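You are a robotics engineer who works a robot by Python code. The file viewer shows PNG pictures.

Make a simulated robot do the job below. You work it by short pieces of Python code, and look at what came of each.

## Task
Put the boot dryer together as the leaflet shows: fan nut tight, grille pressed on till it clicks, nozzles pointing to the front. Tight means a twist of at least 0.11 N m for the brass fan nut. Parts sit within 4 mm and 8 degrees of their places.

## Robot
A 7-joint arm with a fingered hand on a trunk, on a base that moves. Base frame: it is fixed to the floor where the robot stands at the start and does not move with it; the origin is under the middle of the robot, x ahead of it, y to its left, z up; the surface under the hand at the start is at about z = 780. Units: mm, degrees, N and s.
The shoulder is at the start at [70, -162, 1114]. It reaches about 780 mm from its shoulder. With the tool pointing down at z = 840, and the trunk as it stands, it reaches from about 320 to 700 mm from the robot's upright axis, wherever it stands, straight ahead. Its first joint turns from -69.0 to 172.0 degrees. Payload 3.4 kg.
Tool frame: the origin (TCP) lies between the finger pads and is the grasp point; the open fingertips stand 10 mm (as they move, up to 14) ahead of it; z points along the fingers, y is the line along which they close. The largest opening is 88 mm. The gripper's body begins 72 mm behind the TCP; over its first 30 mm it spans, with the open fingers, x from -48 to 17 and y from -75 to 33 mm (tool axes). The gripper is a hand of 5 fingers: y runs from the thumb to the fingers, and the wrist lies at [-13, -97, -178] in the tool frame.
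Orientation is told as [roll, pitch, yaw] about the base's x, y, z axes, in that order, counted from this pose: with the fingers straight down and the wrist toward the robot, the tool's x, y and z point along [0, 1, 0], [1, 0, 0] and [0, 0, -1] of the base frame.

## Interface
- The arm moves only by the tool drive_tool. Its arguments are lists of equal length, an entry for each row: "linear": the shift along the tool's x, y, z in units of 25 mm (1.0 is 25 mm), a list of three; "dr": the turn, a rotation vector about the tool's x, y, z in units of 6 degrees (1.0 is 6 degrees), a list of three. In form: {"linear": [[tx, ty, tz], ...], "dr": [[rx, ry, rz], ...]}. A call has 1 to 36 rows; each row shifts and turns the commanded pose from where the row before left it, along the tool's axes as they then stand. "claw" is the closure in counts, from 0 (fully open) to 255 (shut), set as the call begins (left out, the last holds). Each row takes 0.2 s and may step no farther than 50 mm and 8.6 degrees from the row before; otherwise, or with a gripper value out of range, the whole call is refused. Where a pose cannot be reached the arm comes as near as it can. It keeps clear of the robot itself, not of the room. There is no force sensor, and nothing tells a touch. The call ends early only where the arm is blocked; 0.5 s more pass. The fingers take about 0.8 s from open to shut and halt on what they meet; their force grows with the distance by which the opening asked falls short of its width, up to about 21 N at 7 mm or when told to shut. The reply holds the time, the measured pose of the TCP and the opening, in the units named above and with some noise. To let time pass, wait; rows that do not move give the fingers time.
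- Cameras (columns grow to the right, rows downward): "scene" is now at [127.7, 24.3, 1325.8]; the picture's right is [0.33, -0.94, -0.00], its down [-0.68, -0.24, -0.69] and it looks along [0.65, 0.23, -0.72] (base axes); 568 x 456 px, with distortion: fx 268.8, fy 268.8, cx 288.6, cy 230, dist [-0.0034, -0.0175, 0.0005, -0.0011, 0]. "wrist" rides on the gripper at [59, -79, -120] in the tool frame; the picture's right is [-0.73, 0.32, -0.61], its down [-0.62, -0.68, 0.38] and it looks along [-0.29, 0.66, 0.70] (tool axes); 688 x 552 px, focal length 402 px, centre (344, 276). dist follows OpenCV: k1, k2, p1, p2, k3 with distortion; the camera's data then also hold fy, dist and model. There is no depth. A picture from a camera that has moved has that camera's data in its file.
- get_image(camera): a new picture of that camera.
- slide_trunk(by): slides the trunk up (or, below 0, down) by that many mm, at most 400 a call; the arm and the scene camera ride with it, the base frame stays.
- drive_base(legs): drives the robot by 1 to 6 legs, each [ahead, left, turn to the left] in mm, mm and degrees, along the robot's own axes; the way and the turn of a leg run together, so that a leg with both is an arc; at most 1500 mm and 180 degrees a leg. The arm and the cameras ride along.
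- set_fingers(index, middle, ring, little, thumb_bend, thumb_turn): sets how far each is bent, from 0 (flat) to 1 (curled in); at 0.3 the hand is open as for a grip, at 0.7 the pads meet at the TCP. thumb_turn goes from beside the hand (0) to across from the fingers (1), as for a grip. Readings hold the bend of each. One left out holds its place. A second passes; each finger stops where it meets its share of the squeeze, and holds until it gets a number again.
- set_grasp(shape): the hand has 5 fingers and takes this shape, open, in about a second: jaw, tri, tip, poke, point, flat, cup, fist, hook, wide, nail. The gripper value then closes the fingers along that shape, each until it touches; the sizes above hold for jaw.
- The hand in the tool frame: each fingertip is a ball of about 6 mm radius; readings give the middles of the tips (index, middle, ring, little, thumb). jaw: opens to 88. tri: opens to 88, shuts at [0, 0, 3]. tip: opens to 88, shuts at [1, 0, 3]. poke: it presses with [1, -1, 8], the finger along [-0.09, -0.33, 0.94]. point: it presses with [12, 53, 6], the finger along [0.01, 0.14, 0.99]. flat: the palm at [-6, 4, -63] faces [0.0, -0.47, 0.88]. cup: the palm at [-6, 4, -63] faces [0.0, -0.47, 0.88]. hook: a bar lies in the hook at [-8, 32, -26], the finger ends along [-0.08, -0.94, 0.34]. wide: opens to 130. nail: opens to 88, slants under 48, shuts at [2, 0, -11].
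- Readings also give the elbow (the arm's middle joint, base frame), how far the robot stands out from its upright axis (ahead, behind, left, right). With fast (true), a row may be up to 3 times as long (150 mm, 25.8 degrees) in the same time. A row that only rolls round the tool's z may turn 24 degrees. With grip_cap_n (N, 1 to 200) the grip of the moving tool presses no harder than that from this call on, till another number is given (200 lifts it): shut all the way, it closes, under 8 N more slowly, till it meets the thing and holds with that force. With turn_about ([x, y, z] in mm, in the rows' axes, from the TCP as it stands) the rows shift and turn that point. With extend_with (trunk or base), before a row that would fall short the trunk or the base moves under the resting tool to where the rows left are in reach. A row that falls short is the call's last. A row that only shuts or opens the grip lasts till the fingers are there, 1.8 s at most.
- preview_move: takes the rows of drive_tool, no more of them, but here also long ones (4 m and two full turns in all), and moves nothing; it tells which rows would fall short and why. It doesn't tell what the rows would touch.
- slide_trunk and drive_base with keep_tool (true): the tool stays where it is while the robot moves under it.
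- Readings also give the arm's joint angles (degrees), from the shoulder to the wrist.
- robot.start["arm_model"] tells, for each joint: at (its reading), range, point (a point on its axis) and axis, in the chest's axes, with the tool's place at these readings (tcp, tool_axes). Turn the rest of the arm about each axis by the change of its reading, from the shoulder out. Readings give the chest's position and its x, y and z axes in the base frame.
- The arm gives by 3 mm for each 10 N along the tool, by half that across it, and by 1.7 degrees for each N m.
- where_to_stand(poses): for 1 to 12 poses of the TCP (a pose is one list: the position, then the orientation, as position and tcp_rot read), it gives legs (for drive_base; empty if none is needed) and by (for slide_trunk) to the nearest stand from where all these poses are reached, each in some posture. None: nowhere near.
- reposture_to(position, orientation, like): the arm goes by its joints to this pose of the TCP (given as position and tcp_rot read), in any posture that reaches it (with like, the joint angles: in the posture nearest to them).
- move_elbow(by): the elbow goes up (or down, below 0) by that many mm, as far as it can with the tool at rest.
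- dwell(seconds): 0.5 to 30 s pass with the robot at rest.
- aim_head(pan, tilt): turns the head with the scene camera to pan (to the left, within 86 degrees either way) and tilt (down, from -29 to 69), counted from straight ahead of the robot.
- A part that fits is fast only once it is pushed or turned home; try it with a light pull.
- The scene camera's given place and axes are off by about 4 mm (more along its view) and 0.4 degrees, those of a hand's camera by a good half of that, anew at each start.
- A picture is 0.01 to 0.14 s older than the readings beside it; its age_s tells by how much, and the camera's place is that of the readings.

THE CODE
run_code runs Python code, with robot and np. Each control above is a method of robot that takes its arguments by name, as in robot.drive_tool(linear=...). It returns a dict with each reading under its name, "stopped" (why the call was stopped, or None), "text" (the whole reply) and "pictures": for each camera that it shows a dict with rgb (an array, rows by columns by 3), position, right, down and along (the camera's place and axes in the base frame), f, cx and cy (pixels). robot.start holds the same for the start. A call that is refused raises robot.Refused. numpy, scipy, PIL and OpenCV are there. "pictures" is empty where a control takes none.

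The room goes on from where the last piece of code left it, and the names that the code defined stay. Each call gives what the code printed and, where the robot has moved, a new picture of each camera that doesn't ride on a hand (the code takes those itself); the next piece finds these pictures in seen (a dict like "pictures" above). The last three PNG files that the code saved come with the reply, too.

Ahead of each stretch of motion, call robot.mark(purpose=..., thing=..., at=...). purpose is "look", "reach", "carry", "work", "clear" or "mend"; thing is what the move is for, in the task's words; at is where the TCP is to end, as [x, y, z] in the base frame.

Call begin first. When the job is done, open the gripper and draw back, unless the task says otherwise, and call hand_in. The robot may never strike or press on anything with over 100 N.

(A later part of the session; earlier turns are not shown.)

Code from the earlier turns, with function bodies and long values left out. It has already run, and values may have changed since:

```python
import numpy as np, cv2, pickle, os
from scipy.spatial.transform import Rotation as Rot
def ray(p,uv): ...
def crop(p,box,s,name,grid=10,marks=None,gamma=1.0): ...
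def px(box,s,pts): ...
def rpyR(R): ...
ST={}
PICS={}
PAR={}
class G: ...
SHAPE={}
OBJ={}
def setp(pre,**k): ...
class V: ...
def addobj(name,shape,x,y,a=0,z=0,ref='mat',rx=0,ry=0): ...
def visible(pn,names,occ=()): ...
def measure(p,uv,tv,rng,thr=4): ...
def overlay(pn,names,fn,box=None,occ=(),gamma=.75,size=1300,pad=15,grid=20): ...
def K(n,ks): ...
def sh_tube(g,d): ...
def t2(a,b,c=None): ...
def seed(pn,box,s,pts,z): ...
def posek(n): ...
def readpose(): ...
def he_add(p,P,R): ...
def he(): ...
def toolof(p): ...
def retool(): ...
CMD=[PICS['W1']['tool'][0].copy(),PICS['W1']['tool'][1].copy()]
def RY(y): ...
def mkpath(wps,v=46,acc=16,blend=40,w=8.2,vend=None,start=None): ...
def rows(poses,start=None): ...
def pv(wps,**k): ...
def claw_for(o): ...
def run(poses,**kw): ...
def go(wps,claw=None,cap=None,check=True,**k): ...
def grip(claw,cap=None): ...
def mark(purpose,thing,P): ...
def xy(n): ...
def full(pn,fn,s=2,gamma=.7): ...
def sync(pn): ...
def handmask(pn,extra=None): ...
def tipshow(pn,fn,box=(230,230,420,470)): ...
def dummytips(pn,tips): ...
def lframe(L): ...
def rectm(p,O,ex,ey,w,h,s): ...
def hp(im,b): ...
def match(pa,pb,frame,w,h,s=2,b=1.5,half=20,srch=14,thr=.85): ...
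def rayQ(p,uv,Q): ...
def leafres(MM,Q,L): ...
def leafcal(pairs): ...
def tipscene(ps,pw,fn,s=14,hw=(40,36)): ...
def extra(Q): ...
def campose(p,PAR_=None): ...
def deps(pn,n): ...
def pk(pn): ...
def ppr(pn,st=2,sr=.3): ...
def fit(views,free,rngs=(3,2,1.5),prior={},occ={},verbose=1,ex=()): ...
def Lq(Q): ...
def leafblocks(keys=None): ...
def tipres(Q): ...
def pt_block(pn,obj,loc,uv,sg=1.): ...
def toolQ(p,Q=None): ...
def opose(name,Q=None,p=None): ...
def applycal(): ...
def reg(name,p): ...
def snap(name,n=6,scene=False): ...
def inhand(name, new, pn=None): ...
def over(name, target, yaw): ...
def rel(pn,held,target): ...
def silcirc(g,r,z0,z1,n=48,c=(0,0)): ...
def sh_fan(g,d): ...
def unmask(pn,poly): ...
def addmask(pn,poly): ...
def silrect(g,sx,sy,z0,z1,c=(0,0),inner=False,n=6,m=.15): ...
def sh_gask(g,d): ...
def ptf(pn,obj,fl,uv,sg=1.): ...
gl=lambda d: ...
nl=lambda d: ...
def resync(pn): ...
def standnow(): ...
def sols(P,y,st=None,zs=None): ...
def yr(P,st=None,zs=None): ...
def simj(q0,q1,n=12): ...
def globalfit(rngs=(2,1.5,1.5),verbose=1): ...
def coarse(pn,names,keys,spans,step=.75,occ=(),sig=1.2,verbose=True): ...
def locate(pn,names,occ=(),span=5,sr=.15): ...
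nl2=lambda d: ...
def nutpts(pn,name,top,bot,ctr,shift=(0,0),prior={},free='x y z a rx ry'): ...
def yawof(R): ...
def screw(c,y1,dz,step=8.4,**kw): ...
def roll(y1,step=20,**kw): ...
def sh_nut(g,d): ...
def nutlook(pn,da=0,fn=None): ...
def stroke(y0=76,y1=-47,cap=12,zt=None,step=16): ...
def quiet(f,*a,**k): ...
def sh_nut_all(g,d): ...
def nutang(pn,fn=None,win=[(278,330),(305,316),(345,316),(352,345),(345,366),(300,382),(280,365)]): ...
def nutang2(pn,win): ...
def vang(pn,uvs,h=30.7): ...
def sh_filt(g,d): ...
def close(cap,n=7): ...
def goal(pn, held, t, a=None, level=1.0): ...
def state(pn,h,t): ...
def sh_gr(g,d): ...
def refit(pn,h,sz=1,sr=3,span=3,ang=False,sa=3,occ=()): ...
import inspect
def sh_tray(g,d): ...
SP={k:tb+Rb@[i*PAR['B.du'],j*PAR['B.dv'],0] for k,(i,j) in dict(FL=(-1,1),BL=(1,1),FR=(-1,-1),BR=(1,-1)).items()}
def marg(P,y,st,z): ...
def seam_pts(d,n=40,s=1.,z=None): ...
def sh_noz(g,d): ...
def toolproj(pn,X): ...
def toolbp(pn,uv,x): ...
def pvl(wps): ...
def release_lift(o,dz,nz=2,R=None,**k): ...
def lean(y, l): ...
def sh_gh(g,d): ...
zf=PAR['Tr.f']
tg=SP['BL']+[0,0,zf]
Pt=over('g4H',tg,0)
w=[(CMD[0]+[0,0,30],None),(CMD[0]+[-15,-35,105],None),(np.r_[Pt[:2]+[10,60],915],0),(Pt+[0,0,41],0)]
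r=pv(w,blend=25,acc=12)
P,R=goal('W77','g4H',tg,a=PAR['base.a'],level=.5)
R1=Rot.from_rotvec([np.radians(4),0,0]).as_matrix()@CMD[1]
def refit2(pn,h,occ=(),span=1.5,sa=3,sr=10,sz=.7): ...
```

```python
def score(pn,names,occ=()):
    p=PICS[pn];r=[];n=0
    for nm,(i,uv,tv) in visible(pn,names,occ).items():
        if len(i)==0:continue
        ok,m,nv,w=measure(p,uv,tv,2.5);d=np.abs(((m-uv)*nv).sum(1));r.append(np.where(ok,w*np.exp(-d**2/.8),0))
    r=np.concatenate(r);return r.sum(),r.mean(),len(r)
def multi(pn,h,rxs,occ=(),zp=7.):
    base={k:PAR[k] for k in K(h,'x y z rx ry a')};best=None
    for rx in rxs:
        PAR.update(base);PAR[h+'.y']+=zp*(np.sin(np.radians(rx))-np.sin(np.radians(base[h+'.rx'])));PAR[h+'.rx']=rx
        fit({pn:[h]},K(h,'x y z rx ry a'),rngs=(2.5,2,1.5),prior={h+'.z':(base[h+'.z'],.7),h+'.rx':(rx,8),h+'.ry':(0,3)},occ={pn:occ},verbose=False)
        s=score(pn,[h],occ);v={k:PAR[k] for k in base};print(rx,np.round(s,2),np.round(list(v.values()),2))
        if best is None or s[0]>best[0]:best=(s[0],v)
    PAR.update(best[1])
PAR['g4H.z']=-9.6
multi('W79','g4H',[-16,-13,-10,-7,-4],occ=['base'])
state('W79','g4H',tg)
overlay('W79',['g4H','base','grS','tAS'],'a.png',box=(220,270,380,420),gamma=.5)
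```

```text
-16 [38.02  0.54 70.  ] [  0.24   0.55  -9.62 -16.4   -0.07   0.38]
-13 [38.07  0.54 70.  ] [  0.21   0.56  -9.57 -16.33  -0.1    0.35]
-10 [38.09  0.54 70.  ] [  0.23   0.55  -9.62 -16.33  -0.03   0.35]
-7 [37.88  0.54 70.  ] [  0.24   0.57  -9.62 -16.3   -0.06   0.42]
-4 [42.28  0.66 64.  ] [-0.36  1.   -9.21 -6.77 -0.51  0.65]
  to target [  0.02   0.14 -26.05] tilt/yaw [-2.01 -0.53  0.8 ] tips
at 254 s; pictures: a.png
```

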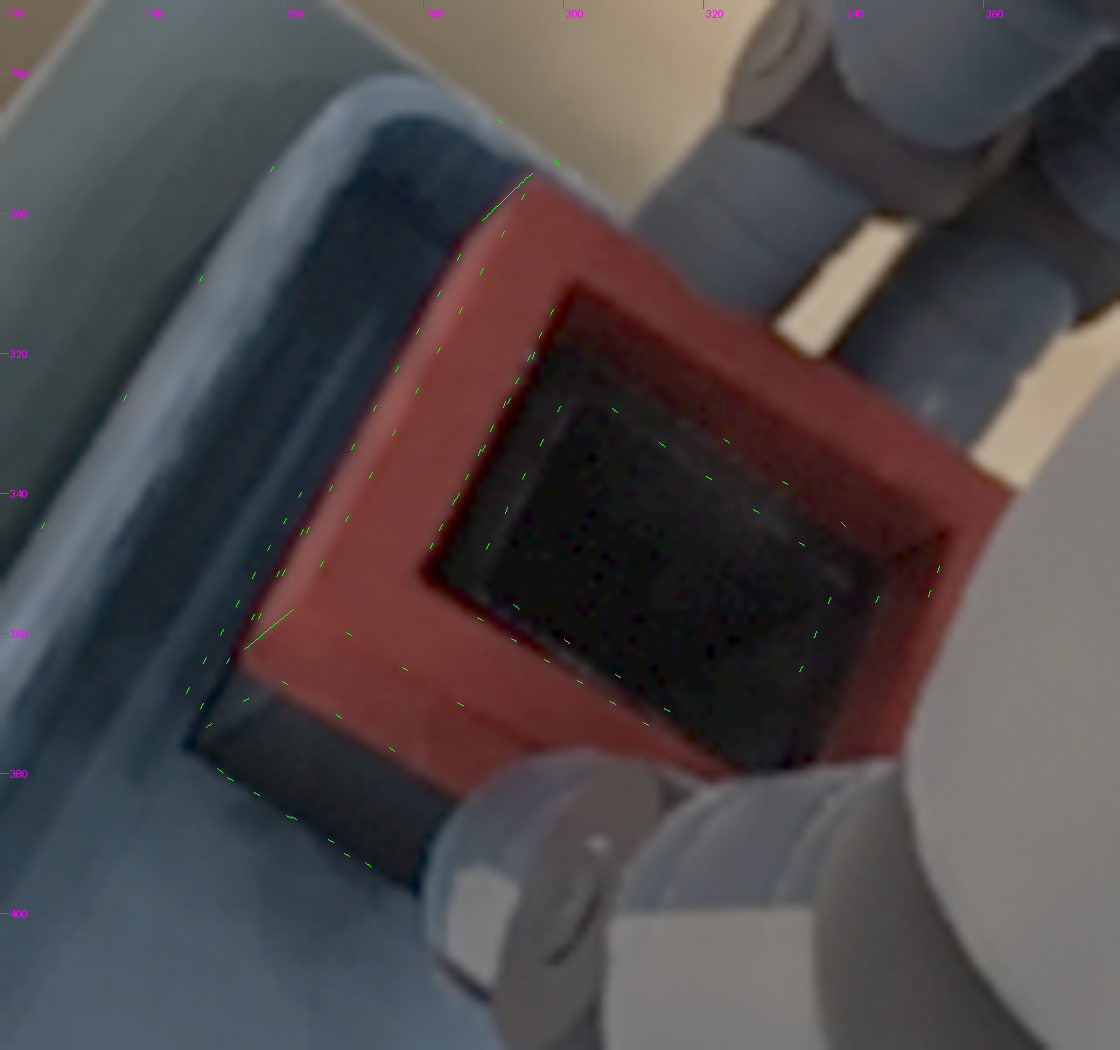

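```python
P,R=goal('W79','g4H',tg,level=0);print(P,rpyR(R))
mark('carry','red gasket',P+[0,0,3.5])
go([(P+[0,0,3.5],R)],v=9,acc=6,vend=4)
snap('W80')
locate('W80',['base','grS','tAS'],occ=['grS','g4H'],span=3)
multi('W80','g4H',[-7,-3],occ=['base'])
state('W80','g4H',tg)
overlay('W80',['g4H','base','grS','tAS'],'a.png',box=(200,240,420,440),gamma=.5)
```

```text
[ 748.14 -223.64  846.49] [ 4.92 -0.06  0.24]
W80 t 255.1 tcp [ 746.84 -221.81  853.98] rpy [ 4.87 -0.23  0.31] err [-1.3   1.83  3.99] [-0.04 -0.16  0.07] readerr [-3.5   0.39  2.51] open 26.7 q [65.5, 82.0, -98.1, 97.3, 50.2, -26.7, 54.7]
coarse W80 [ 0.  -1.5 -1.5] 4.83
 [W80] tx=0.31(0.4) ty=-1.15(0.3) tz=-1.45(0.3) rx=-0.02 ry=0.03 rz=-0.19
W80/base n8 0.84 | W80/grS n14 0.65 | W80/tAS n16 0.20
  tool-cmd [-1.21  0.38  2.52] rpy [ 4.85 -0.19  0.12]
-7 [22.37  0.37 60.  ] [-0.62  0.13 -9.27 -8.66  0.27  0.27]
-3 [22.36  0.37 60.  ] [-0.6   0.15 -9.26 -8.46  0.15  0.3 ]
  to target [ 0.39  1.05 -5.77] tilt/yaw [-3.81  0.09  0.39] tips
at 255 s; pictures: scene, a.png
```

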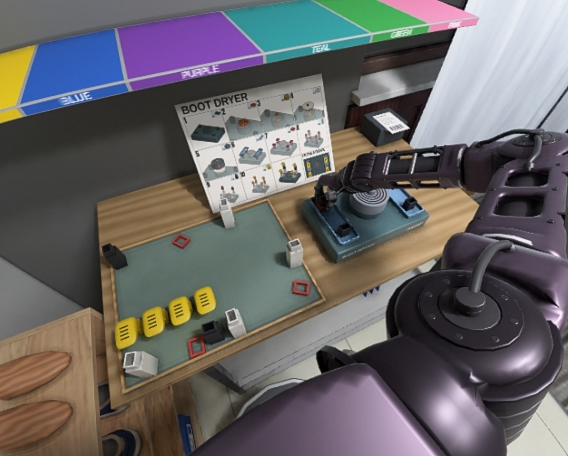

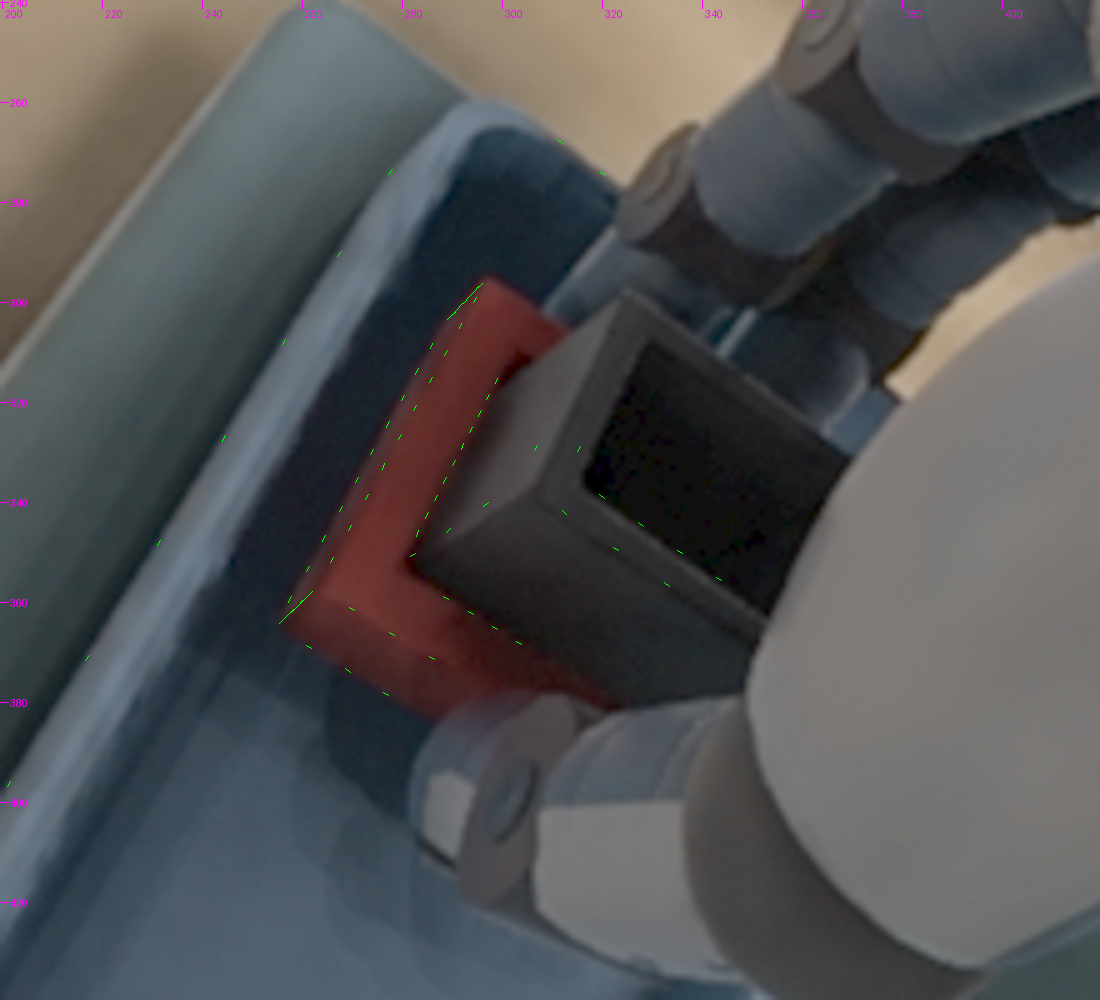

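```python
run([(CMD[0]+[0,.6,-2.8],CMD[1].copy())])
mark('clear','red gasket',CMD[0]+[0,0,45])
release_lift(35,45,nz=2,v=20,acc=8,vend=18)
snap('W81')
addobj('gBL','Gh',PAR['B.du'],PAR['B.dv'],0,zf,ref='base')
locate('W81',['base','grS','tAS'],occ=['grS','gBL'],span=4)
fit({'W81':['gBL']},K('gBL','x y z a'),rngs=(3,2,1.5),occ={'W81':['base','tAS']})
overlay('W81',['gBL','base','grS','tAS'],'a.png',box=(150,240,420,500),gamma=.5)
```

```text
W81 t 257.7 tcp [ 746.5  -221.22  894.96] rpy [ 4.78 -0.15  0.19] err [-1.64  1.82  2.76] [-0.14 -0.09 -0.04] readerr [-2.9   2.32  2.61] open 35.3 q [69.3, 85.8, -94.8, 102.2, 57.3, -33.0, 47.9]
coarse W81 [-1.    0.5  -0.25] 5.53
 [W81] tx=-1.30(0.4) ty=1.03(0.3) tz=0.03(0.3) rx=0.03 ry=-0.11 rz=-0.16
W81/base n36 0.50 | W81/grS n50 0.39 | W81/tAS n15 0.23
  tool-cmd [-2.83  2.69  2.92] rpy [ 4.81 -0.26  0.03]
 [gBL] x=53.85(2.5) y=104.60(1.0) z=-0.04(5.9) a=0.56(0.9)
W81/gBL n18 0.29
at 258 s; pictures: scene, a.png
```

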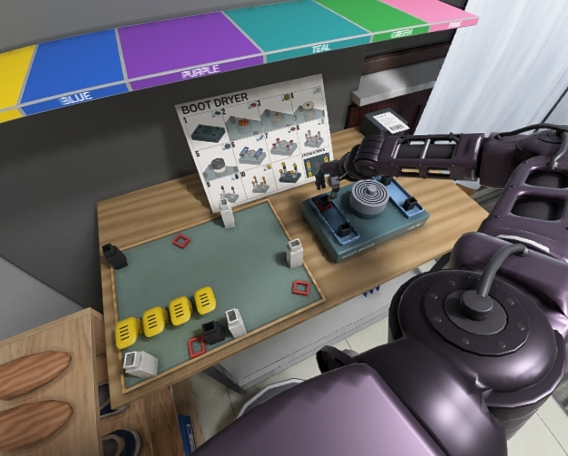

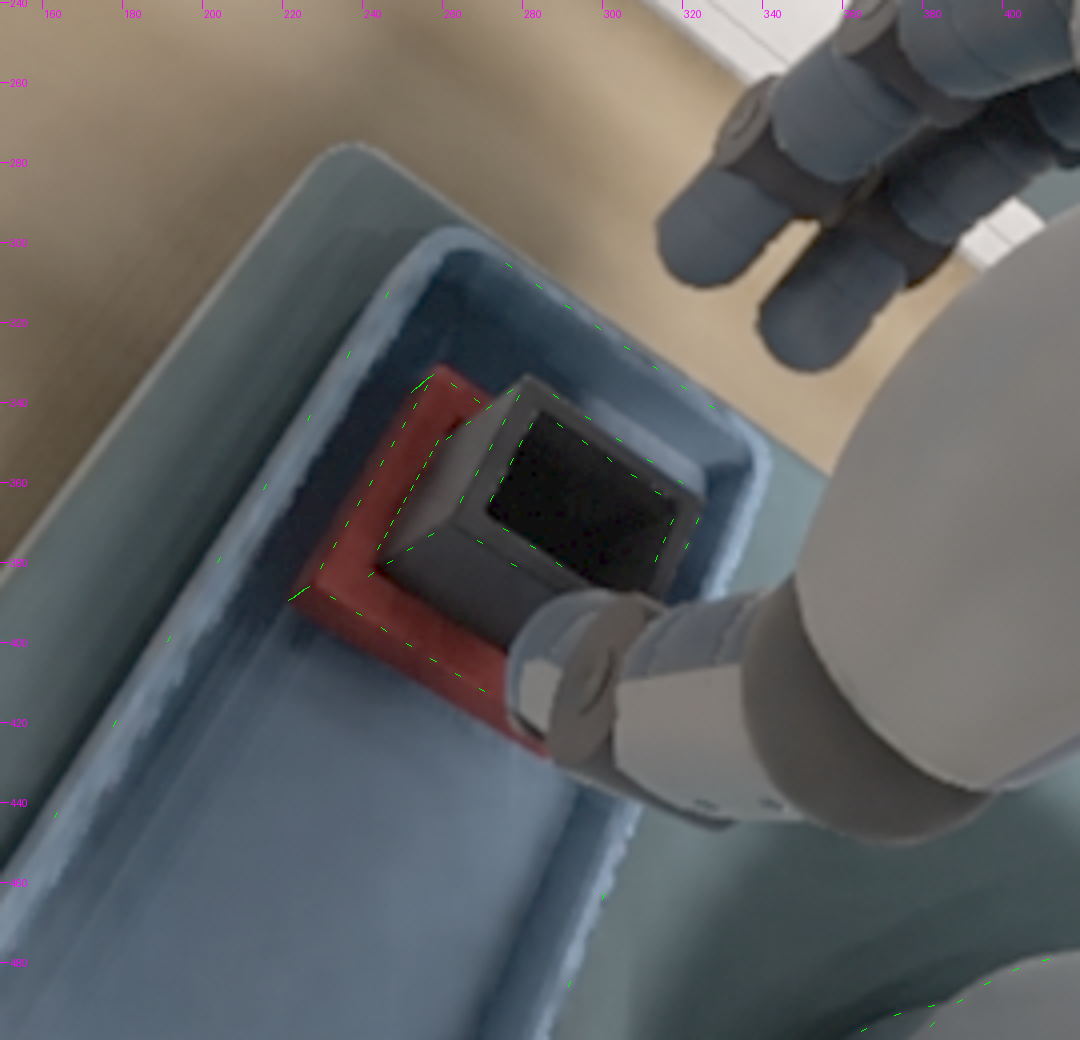

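```python
setp('gBL',x=PAR['B.du'],y=PAR['B.dv'],z=zf,a=0)
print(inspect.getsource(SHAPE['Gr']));print({k:round(v,2) for k,v in PAR.items() if k.startswith(('Gr.','grS.','tAS.','tBS.'))})
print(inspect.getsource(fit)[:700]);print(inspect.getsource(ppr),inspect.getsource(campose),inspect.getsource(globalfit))
overlay('W81',['gBL','base','grS','tAS'],'a.png',box=(0,200,688,552),gamma=.6)
overlay('W73',['base','grS','tBS'],'b.png',box=(0,150,560,552),gamma=.6)
```

```text
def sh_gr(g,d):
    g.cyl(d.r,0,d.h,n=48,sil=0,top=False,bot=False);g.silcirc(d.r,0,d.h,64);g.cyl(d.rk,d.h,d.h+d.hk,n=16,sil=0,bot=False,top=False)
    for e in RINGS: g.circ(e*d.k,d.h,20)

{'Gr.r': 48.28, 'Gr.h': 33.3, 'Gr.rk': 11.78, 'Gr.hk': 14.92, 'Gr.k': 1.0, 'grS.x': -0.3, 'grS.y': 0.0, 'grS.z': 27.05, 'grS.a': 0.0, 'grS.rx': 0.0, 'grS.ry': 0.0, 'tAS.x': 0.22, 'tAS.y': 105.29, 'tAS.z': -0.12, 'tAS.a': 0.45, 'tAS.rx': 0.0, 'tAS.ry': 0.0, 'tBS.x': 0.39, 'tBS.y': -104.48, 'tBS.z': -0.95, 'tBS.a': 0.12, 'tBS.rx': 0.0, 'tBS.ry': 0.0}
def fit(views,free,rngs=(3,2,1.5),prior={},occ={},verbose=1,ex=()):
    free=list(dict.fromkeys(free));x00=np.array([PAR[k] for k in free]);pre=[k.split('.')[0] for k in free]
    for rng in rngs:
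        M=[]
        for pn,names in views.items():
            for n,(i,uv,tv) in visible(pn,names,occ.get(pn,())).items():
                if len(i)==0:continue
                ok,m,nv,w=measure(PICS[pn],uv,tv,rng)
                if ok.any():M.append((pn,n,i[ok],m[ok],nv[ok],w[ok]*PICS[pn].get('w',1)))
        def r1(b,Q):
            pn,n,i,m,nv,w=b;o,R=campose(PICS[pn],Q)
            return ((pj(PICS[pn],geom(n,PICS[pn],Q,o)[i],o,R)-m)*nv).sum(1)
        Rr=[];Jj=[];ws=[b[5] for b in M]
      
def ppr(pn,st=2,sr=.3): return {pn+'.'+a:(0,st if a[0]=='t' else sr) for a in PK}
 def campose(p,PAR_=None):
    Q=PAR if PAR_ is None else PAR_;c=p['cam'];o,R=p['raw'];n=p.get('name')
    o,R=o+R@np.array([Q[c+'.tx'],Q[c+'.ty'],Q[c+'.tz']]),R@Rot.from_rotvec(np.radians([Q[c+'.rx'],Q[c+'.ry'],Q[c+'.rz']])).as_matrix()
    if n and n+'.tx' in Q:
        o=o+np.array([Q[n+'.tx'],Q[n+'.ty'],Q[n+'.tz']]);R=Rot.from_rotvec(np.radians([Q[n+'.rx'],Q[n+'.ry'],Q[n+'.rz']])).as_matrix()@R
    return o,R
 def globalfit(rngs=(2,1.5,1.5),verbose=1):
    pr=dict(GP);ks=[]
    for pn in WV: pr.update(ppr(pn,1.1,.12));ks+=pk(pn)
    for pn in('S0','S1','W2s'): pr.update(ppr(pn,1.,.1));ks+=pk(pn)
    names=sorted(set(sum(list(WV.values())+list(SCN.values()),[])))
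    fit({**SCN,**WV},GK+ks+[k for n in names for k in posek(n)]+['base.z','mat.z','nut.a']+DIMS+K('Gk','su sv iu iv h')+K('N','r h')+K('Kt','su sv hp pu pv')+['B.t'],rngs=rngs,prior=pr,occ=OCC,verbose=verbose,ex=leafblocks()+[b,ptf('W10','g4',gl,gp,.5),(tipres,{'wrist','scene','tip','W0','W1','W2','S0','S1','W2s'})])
at 258 s; pictures: a.png, b.png
```

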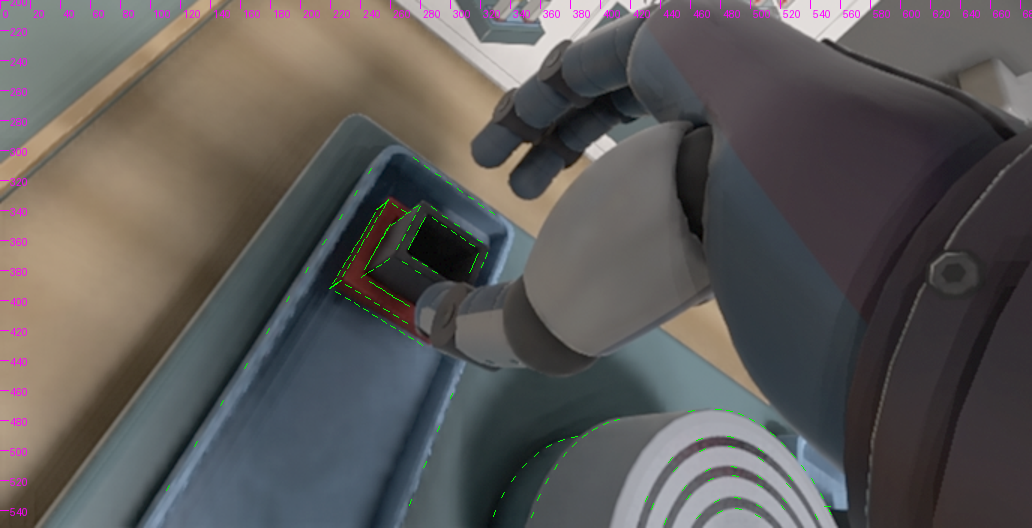

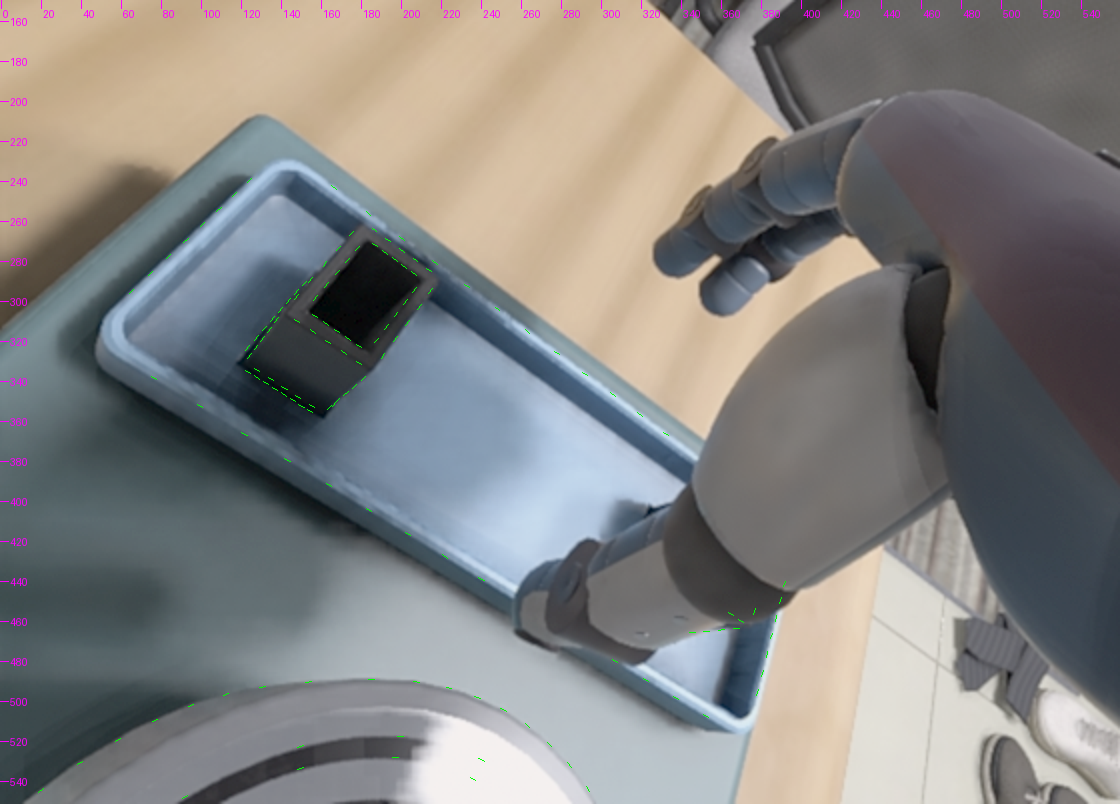

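```python
SAVE=dict(PAR)
def sh_base2(g,d):
    for i in(1,-1):
        for j in(1,-1): g.box(d.su,d.sv,d.z0,d.h,c=(i*d.du,j*d.dv),hole=(d.su-2*d.t,d.sv-2*d.t),n=7,inner=True,bot=False)
    g.cyl(d.ro,0,27,n=48,top=False,sil=4)
    g.quad(*g.rc(190,300,-.01,(0,0)))
SHAPE['B']=sh_base2;PAR['B.z0']=3.
vw={};oc={}
for pn in['W64','W65','W66']: vw[pn]=['base','grS','w1','g1','tB'];oc[pn]=['tAH']
vw['W67']=['base','grS','w1','g1','tB','tAS','n1','n2'];oc['W67']=[]
for pn in['W70','W71','W72']: vw[pn]=['base','grS'];oc[pn]=['tBH']
vw['W73']=['base','grS','tBS']
for pn in['W77','W78','W79','W80']: vw[pn]=['base','grS','tAS'];oc[pn]=['g4H']
vw['W81']=['base','grS','tAS'];oc['W81']=['gBL']
pr={};fr=[]
for pn in vw: pr.update(ppr(pn,1.3,.12));fr+=pk(pn)
fr+=K('base','x y z a')+K('B','su sv h du dv t ro')+K('grS','x y z')+K('Gr','r h k')+K('tAS','x y a')+K('tBS','x y a')
setp('tAS',z=0);setp('tBS',z=0)
for k in K('base','x y z a')+K('B','su sv h du dv t ro')+K('Gr','r h'):pr[k]=(PAR[k],.7)
pr['Gr.k']=(1,.02)
fit(vw,fr,rngs=(3,2,1.5),prior=pr,occ=oc)
for pn in vw:print(pn,PICS[pn]['tool'][0]-PICS[pn]['cmd'][0],PICS[pn]['tool'][0]-PICS[pn]['read'][0])
overlay('W81',['gBL','base','grS','tAS'],'a.png',box=(150,240,420,500),gamma=.5)
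```

```text
[W64] tx=-0.82 ty=-0.20 tz=1.16 rx=-0.03 ry=0.08 rz=-0.03 [W65] tx=0.12 ty=-1.04 tz=0.54 rx=0.02 ry=-0.04 rz=-0.12 [W66] tx=0.27 ty=-0.91 tz=1.12 rx=0.08 ry=-0.01 rz=-0.10 [W67] tx=-0.43 ty=-0.08 tz=0.58 rx=0.01 ry=-0.03 rz=-0.10 [W70] tx=-0.51(0.3) ty=-1.25(0.3) tz=0.92(0.3) rx=-0.03 ry=0.05 rz=-0.10 [W71] tx=-0.25(0.3) ty=-0.30 tz=-0.33 rx=0.06 ry=-0.02 rz=-0.05 [W72] tx=0.08 ty=-0.10 tz=-0.19 rx=0.09 ry=-0.14 rz=0.10 [W73] tx=-0.50(0.3) ty=0.57(0.3) tz=-0.74(0.3) rx=0.03 ry=0.07 rz=0.01 [W77] tx=-0.37(0.3) ty=-0.56 tz=-2.55(0.3) rx=-0.09 ry=-0.07 rz=-0.03 [W78] tx=-0.25(0.3) ty=-1.63(0.3) tz=-0.89(0.3) rx=-0.04 ry=-0.01 rz=-0.03 [W79] tx=-0.82(0.3) ty=-0.68(0.3) tz=-0.99(0.3) rx=0.01 ry=0.01 rz=-0.11 [W80] tx=-0.40(0.3) ty=-1.06(0.3) tz=-0.66(0.3) rx=-0.03 ry=0.06 rz=-0.08 [W81] tx=-1.22(0.3) ty=-0.24(0.3) tz=-0.52(0.3) rx=-0.02 ry=-0.01 rz=-0.02 [base] x=694.15 y=-326.41 z=834.55 a=-0.06 [B] su=19.73 sv=25.25 h=34.20 du=51.72 dv=104.56 t=2.57 ro=43.81 [grS] x=0.19 y=0.13 z=27.29 [Gr] r=48.06 h=34.02 k=0.99 [tAS] x=0.79 y=105.43 a=0.53 [tBS] x=-0.03 y=-104.17 a=-0.05
W64/base n35 0.39 | W64/grS n23 0.23 | W64/w1 n62 0.39 | W64/g1 n69 0.08 | W64/tB n102 0.19 | W65/base n71 0.22 | W65/grS n22 0.35 | W65/w1 n67 0.50 | W65/g1 n69 0.11 | W65/tB n100 0.18 | W66/base n102 0.35 | W66/grS n18 0.54 | W66/w1 n64 0.47 | W66/g1 n68 0.14 | W66/tB n94 0.20 | W67/base n67 0.31 | W67/grS n31 0.19 | W67/w1 n67 0.45 | W67/g1 n71 0.07 | W67/tB n104 0.18 | W67/tAS n56 0.16 | W67/n1 n58 0.15 | W67/n2 n44 0.06 | W70/base n36 0.40 | W70/grS n22 0.23 | W71/base n66 0.26 | W71/grS n19 0.21 | W72/base n94 0.34 | W72/grS n16 0.35 | W73/base n63 0.28 | W73/grS n19 0.19 | W73/tBS n49 0.19 | W77/base n30 0.49 | W77/grS n57 0.27 | W77/tAS n27 0.19 | W78/base n12 0.41 | W78/grS n33 0.24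 | W78/tAS n22 0.14 | W79/base n9 0.50 | W79/grS n31 0.13 | W79/tAS n21 0.19 | W80/base n16 0.15 | W80/grS n14 0.13 | W80/tAS n16 0.18 | W81/base n47 0.50 | W81/grS n52 0.32 | W81/tAS n20 0.18
W64 [-1.03  0.22  0.26] [-1.13 -0.96 -0.05]
W65 [-0.76  0.33 -0.78] [-0.48 -0.43  1.26]
W66 [-0.04 -0.32  0.32] [-0.56 -1.37  2.91]
W67 [ 0.28 -0.25  0.05] [-0.3  -1.36 -0.92]
W70 [0.47 0.86 2.31] [ 0.94 -1.76 -0.23]
W71 [-0.6   1.13  3.07] [-0.56 -1.43 -0.23]
W72 [-0.5   0.13  0.49] [-0.75 -0.94  0.42]
W73 [-0.73 -0.   -0.24] [-0.11 -0.04  0.86]
W77 [-2.26 -0.83  0.93] [-0.58 -1.67 -0.4 ]
W78 [-1.31  0.84  2.72] [ 0.19 -1.92 -0.94]
W79 [-1.58  0.73  0.92] [-1.11 -1.65  0.06]
W80 [-1.89  0.59  3.27] [1.61 0.2  0.76]
W81 [-2.85  1.51  2.28] [ 0.05 -0.81 -0.33]
at 258 s; pictures: a.png
```

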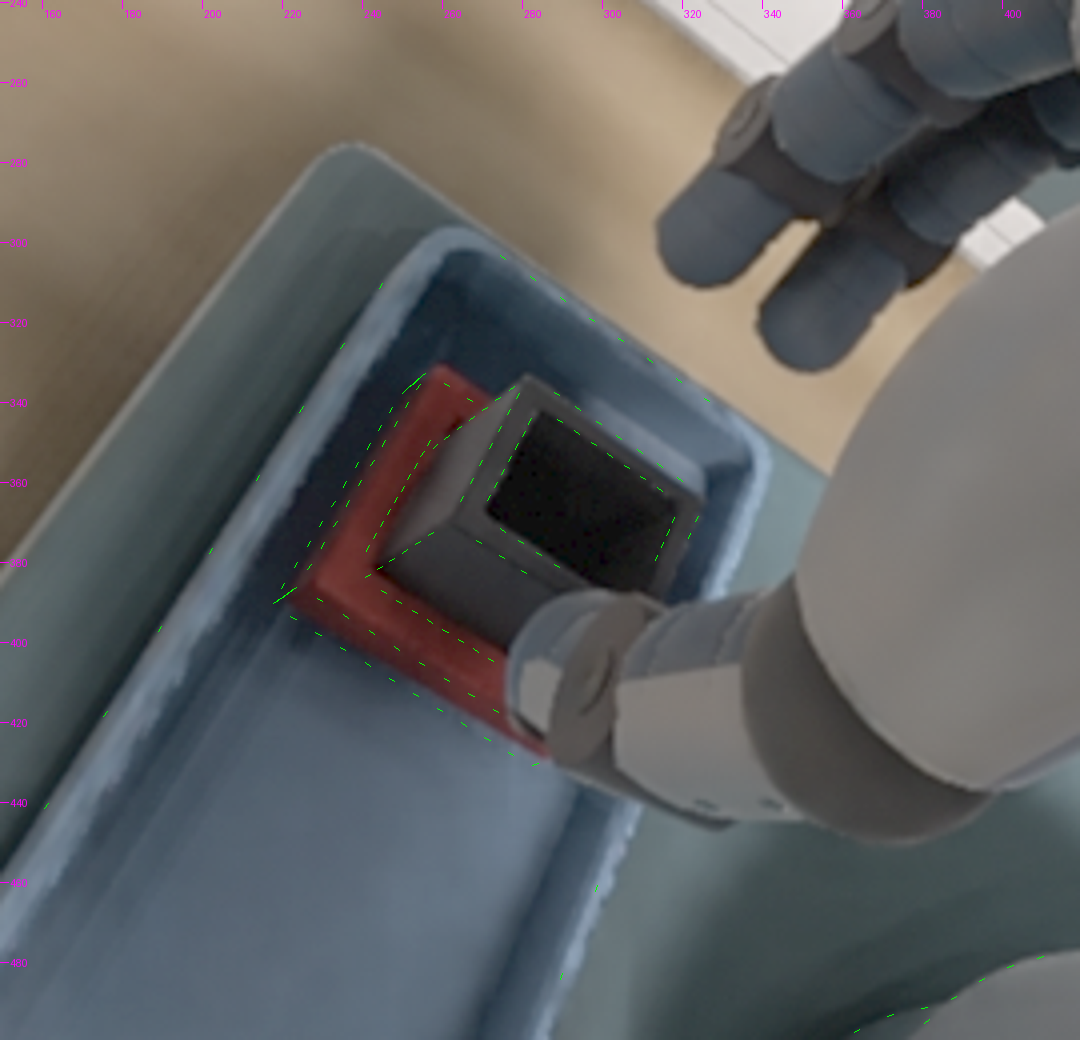

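```python
setp('B',su=19.6,sv=25.5,t=2.7)
Rb,tb=opose('base')
SP={k:tb+Rb@[i*PAR['B.du'],j*PAR['B.dv'],0] for k,(i,j) in dict(FL=(-1,1),BL=(1,1),FR=(-1,-1),BR=(1,-1)).items()}
setp('gBL',x=PAR['B.du']+.7,y=PAR['B.dv']-.5)
def sh_sp(g,d):
    # one spigot: vertical edges, far top edges and the mouth
    g.box(d.su,d.sv,d.z0,d.h,hole=(d.su-2*d.t,d.sv-2*d.t),n=10,m=.1,inner=True,bot=False,top=False)
    C=g.rc(d.su,d.sv,d.h,(0,0))
    for i in range(4):
        a,b=C[i],C[(i+1)%4];mid=(a+b)/2;nn=np.array([(b-a)[1],-(b-a)[0]]);nn/=np.linalg.norm(nn)
        f=nn@(g.cam[:2]-mid[:2]);s=1/(1+np.exp(-np.clip(f/2,-30,30)));o=np.r_[-nn*d.c*s,0]
        g.line(a+o,b+o,10,.1)
SHAPE['Sp']=sh_sp;setp('Sp',su=19.6,sv=25.5,z0=3,h=PAR['B.h'],t=2.7,c=.5)
resync('W81')
Pg=np.r_[xy('g1')[:2],796.3];yg=PAR['g1.a']+180
w=[(CMD[0]+[-25,30,25],25),(Pg+[10,-5,125],yg-15),(Pg+[0,0,60],yg)]
r=pv(w,blend=30)
assert 'every row' in r['text']
mark('reach','red gasket',Pg)
go(w,claw=claw_for(37),blend=30)
snap('W82')
locate('W82',['g1','w2','k1','w1'],span=5)
overlay('W82',['g1','w2','k1','w1'],'a.png',box=(0,0,688,552))
```

```text
21 rows: every row is in reach
fingertips at the last pose, as now bent (base frame): [[548.0, 70.0, 850.0], [555.0, 84.0, 851.0], [586.0, 86.0, 902.0], [590.0, 94.0, 909.0], [595.0, 59.0, 852.0]]
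W82 t 262.3 tcp [574.1  -67.21 856.08] rpy [  0.01  -0.25 144.61] err [ 1.89 -0.31 -0.22] [0.14 0.21 0.16] readerr [ 1.63  2.25 -1.2 ] open 36.7 q [67.2, 67.8, -96.5, 108.2, 111.6, -71.1, -103.5]
coarse W82 [ 0.25 -0.5   0.25] 5.54
 [W82] tx=0.48(0.3) ty=-0.58(0.5) tz=0.44(0.4) rx=-0.02 ry=0.16 rz=-0.05
W82/g1 n64 0.23 | W82/w1 n21 0.73
  tool-cmd [ 2.11 -0.91  0.27] rpy [  0.11  -0.37 144.56]
at 262 s; pictures: scene, a.png
```

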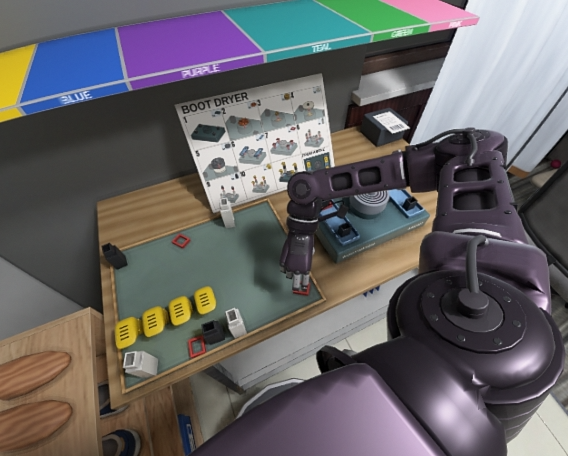

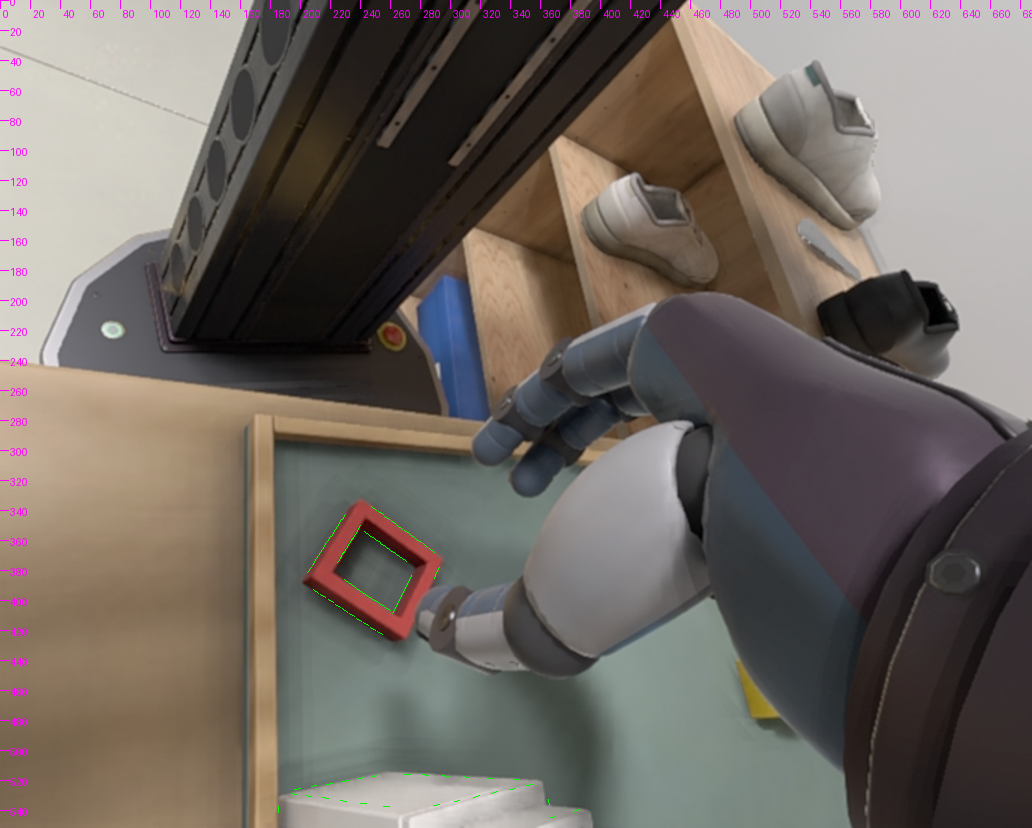

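```python
p=PICS['W61s'];P,R=PICS['W61']['tool']
pts=px((160,140),8,[[470,335],[432,400],[545,290],[480,500],[520,590],[145,440],[105,600],[240,720],[660,380],[735,315]])
o=R.T@(np.array(p['position'])-P);d=ray(p,pts)@R
for x in(-13,0): print(x,(o+d*((x-o[0])/d[:,0])[:,None]).round())
Rg=RY(yg);Rw,tw=opose('w1');d_=V(PAR,'Wt')
for su,sv,h in((d_.su,d_.sv,d_.h),(d_.pu,d_.pv,d_.h+d_.hp)):
    C=np.array([[i*su/2,j*sv/2,h] for i in(1,-1) for j in(1,-1)])@Rw.T+tw
    print(((C-Pg)@Rg).round())
```

```text
-13 [[ -13.  -55.  -77.]
 [ -13.  -41.  -60.]
 [ -13.  -77.  -83.]
 [ -13.  -45.  -19.]
 [ -13.  -48.   23.]
 [ -13.   29.  -80.]
 [ -13.   56.  -33.]
 [ -13.   40.   32.]
 [ -13. -102.  -38.]
 [ -13. -127.  -52.]]
0 [[   0.  -53.  -89.]
 [   0.  -39.  -73.]
 [   0.  -74.  -95.]
 [   0.  -43.  -32.]
 [   0.  -46.    8.]
 [   0.   29.  -92.]
 [   0.   55.  -46.]
 [   0.   39.   17.]
 [   0.  -99.  -51.]
 [   0. -123.  -65.]]
[[-50. -72. -65.]
 [-22. -89. -65.]
 [-37. -49. -65.]
 [ -8. -66. -65.]]
[[-46. -71. -82.]
 [-23. -84. -82.]
 [-35. -54. -82.]
 [-13. -67. -82.]]
at 262 s; pictures: none, as the robot has not moved
```

```python
crop(PICS['W82'],(440,240,688,552),3.4,'a.png',grid=20,gamma=.45)
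am=robot.start['arm_model'];Rt=np.array(am['tool_axes']).T;tc=np.array(am['tcp'])
print('j7 point',Rt.T@(np.array(am['point'][6])-tc),'axis',Rt.T@np.array(am['axis'][6]))
for x in(-13,0,13):print(x,toolbp('W82',[[563,548],[562,500],[565,440],[580,390],[620,330],[680,290],[540,497],[490,450],[470,400]],x).round())
```

```text
j7 point [ -12.67  -63.8  -133.91] axis [0.  0.6 0.8]
-13 [[ -13.  -57.  -85.]
 [ -13.  -50.  -85.]
 [ -13.  -39.  -86.]
 [ -13.  -29.  -89.]
 [ -13.  -17.  -98.]
 [ -13.  -11. -110.]
 [ -13.  -49.  -81.]
 [ -13.  -40.  -70.]
 [ -13.  -26.  -62.]]
0 [[   0.  -62.  -92.]
 [   0.  -56.  -92.]
 [   0.  -47.  -93.]
 [   0.  -38.  -96.]
 [   0.  -28. -103.]
 [   0.  -24. -112.]
 [   0.  -55.  -89.]
 [   0.  -47.  -80.]
 [   0.  -36.  -74.]]
13 [[  13.  -66.  -99.]
 [  13.  -61.  -99.]
 [  13.  -54. -100.]
 [  13.  -48. -102.]
 [  13.  -40. -108.]
 [  13.  -36. -115.]
 [  13.  -61.  -97.]
 [  13.  -55.  -90.]
 [  13.  -46.  -85.]]
at 262 s; pictures: a.png
```

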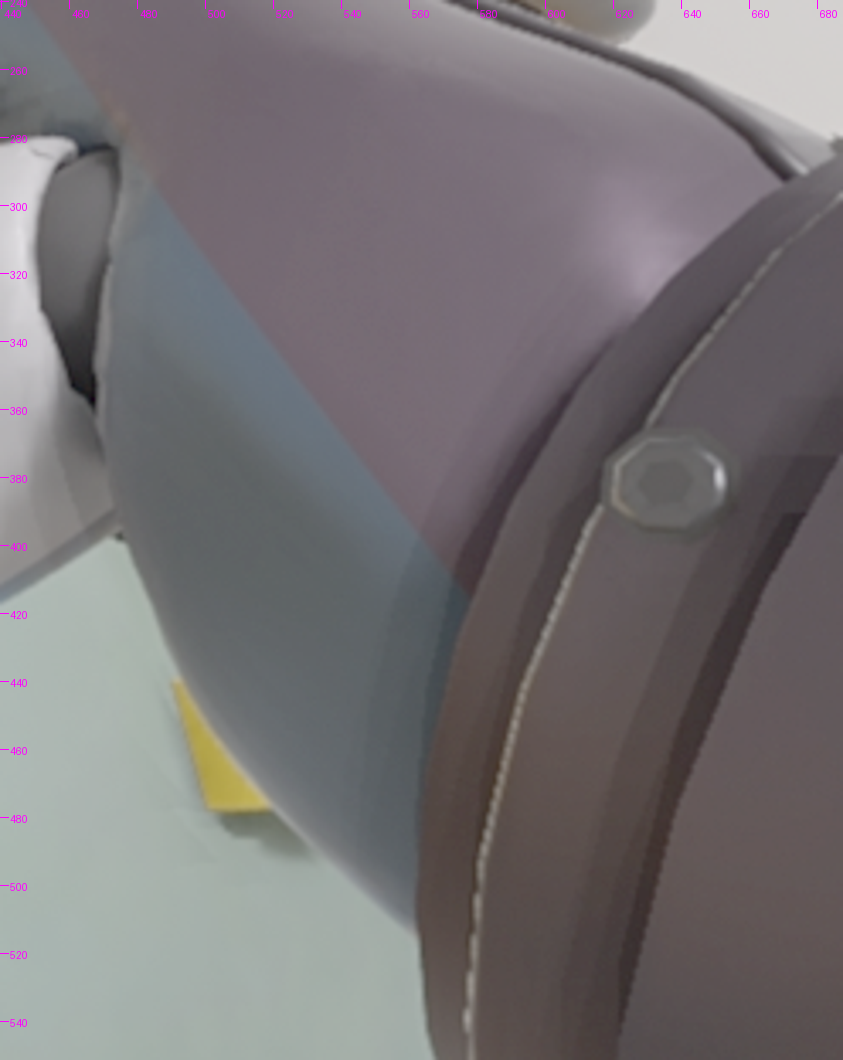

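```python
J=np.array([-12.67,-63.8,-133.91]);ax=np.array([0,.6,.8]);e1=np.array([1.,0,0]);e2=np.array([0,-.8,.6])
uv=px((440,240),3.4,[[437,1055],[418,880],[430,720],[470,590],[540,440],[640,310],[770,190]])
p=PICS['W82'];P,R=p['tool'];o=R.T@(np.array(p['position'])-P);d=ray(p,uv)@R
def rr(s):
    t=((J+ax*s-o)@ax)/(d@ax);X=o+d*t[:,None];return np.linalg.norm(X-(J+ax*s),axis=1),X
for s in range(20,42,2):
    r,X=rr(s);print(s,r.round(1),'lowest',(J+ax*s+e2*r.mean()).round())
```

```text
20 [41.2 43.  44.2 44.4 44.3 43.4 41.9] lowest [-13. -86. -92.]
22 [38.6 40.5 41.6 41.9 41.8 40.8 39.3] lowest [-13. -83. -92.]
24 [36.2 38.  39.1 39.3 39.2 38.3 36.9] lowest [-13. -80. -92.]
26 [33.9 35.5 36.6 36.7 36.7 35.8 34.5] lowest [-13. -77. -92.]
28 [31.7 33.1 34.1 34.2 34.1 33.3 32.2] lowest [-13. -74. -92.]
30 [29.7 30.8 31.6 31.6 31.6 30.9 30. ] lowest [-13. -71. -91.]
32 [28.  28.5 29.1 29.1 29.  28.5 28.1] lowest [-13. -67. -91.]
34 [26.4 26.4 26.7 26.5 26.5 26.2 26.3] lowest [-13. -65. -91.]
36 [25.2 24.4 24.3 24.  24.  23.9 24.7] lowest [-13. -62. -90.]
38 [24.4 22.6 22.  21.5 21.5 21.8 23.5] lowest [-13. -59. -90.]
40 [23.9 21.  19.7 18.9 19.1 19.9 22.5] lowest [-13. -56. -89.]
at 262 s; pictures: none, as the robot has not moved
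```

```python
resync('W82')
go([(Pg+[0,0,25],yg),(Pg+[0,0,.7],yg)],v=18,acc=10,vend=4,blend=8)
snap('W83')
locate('W83',['g1','w1'],span=3)
overlay('W83',['g1','w1'],'a.png',box=(150,220,600,552))
```

```text
W83 t 264.2 tcp [570.55 -67.38 795.8 ] rpy [  0.06   0.05 144.32] err [-1.67 -0.48 -1.2 ] [-0.08 -0.01 -0.13] readerr [-1.43  0.61 -0.4 ] open 36.8 q [59.9, 63.4, -97.8, 100.9, 108.9, -65.2, -108.5]
coarse W83 [ 0.   -0.75  1.5 ] 5.82
 [W83] tx=0.23(0.4) ty=-1.05(0.3) tz=1.90(0.3) rx=-0.01 ry=0.01 rz=-0.08
W83/g1 n36 0.06 | W83/w1 n10 0.21
  tool-cmd [-1.33 -1.5   0.69] rpy [  0.07   0.05 144.24]
at 264 s; pictures: scene, a.png
```

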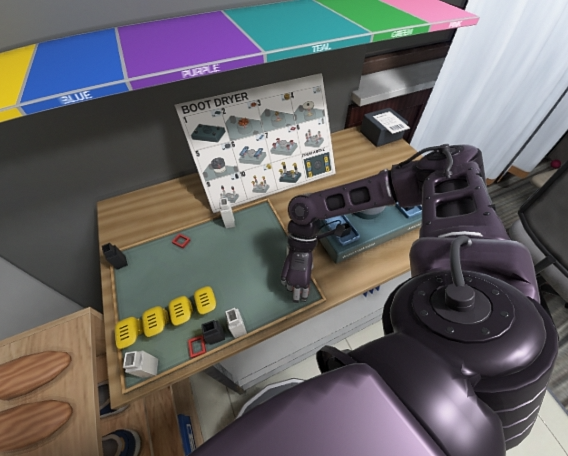

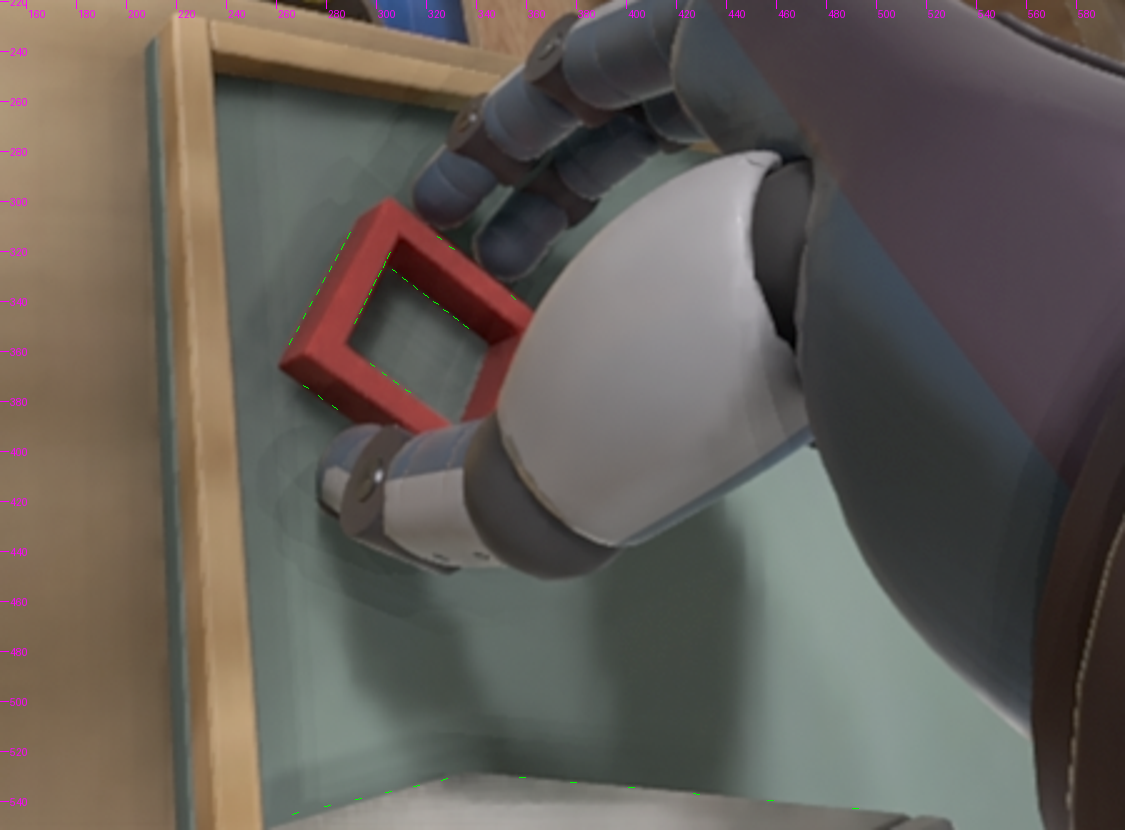

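```python
resync('W83')
run([(Pg+[0,0,-.3],CMD[1].copy())]*7,claw=255,grip_cap_n=9)
print(ST['opening'],ST['fingertips'])
snap('W84')
for k in pk('W84'):PAR[k]=0.
fit({'W84':['w1']},pk('W84'),rngs=(4,3,2),prior=ppr('W84',1,.1))
inhand('g1','g1H','W84');OBJ['g1H']['shape']='Gh';PAR['g1H.z']=-9.7
refit('W84','g1H',ang=True,span=2.25,sr=1.5)
overlay('W84',['g1H','w1'],'a.png',box=(200,240,420,440),gamma=.6)
```

```text
27.7 [[6.8, 20.2, 2.4], [-7.1, 20.0, 3.6], [-20.8, -5.6, -52.4], [-30.7, -5.8, -56.6], [0.2, -20.0, 1.5]]
W84 t 265.9 tcp [572.43 -64.24 797.13] rpy [  0.03  -0.09 144.42] err [0.22 2.65 1.13] [ 0.03  0.09 -0.04] readerr [-0.36  2.52 -0.6 ] open 27.7 q [59.9, 62.8, -97.6, 100.4, 109.2, -65.4, -108.5]
 [W84] tx=0.39(0.3) ty=-1.18(0.7) tz=-0.94(0.6) rx=-0.04 ry=-0.01 rz=-0.03
W84/w1 n10 0.15
g1H [-0.28  1.53 -9.48] -179.93719446991292
 [g1H] x=0.22(0.4) y=-0.48 z=-9.69(0.7) rx=-0.70(0.4) ry=0.54(0.4) a=-181.37
W84/g1H n73 0.15
at 266 s; pictures: scene, a.png
```

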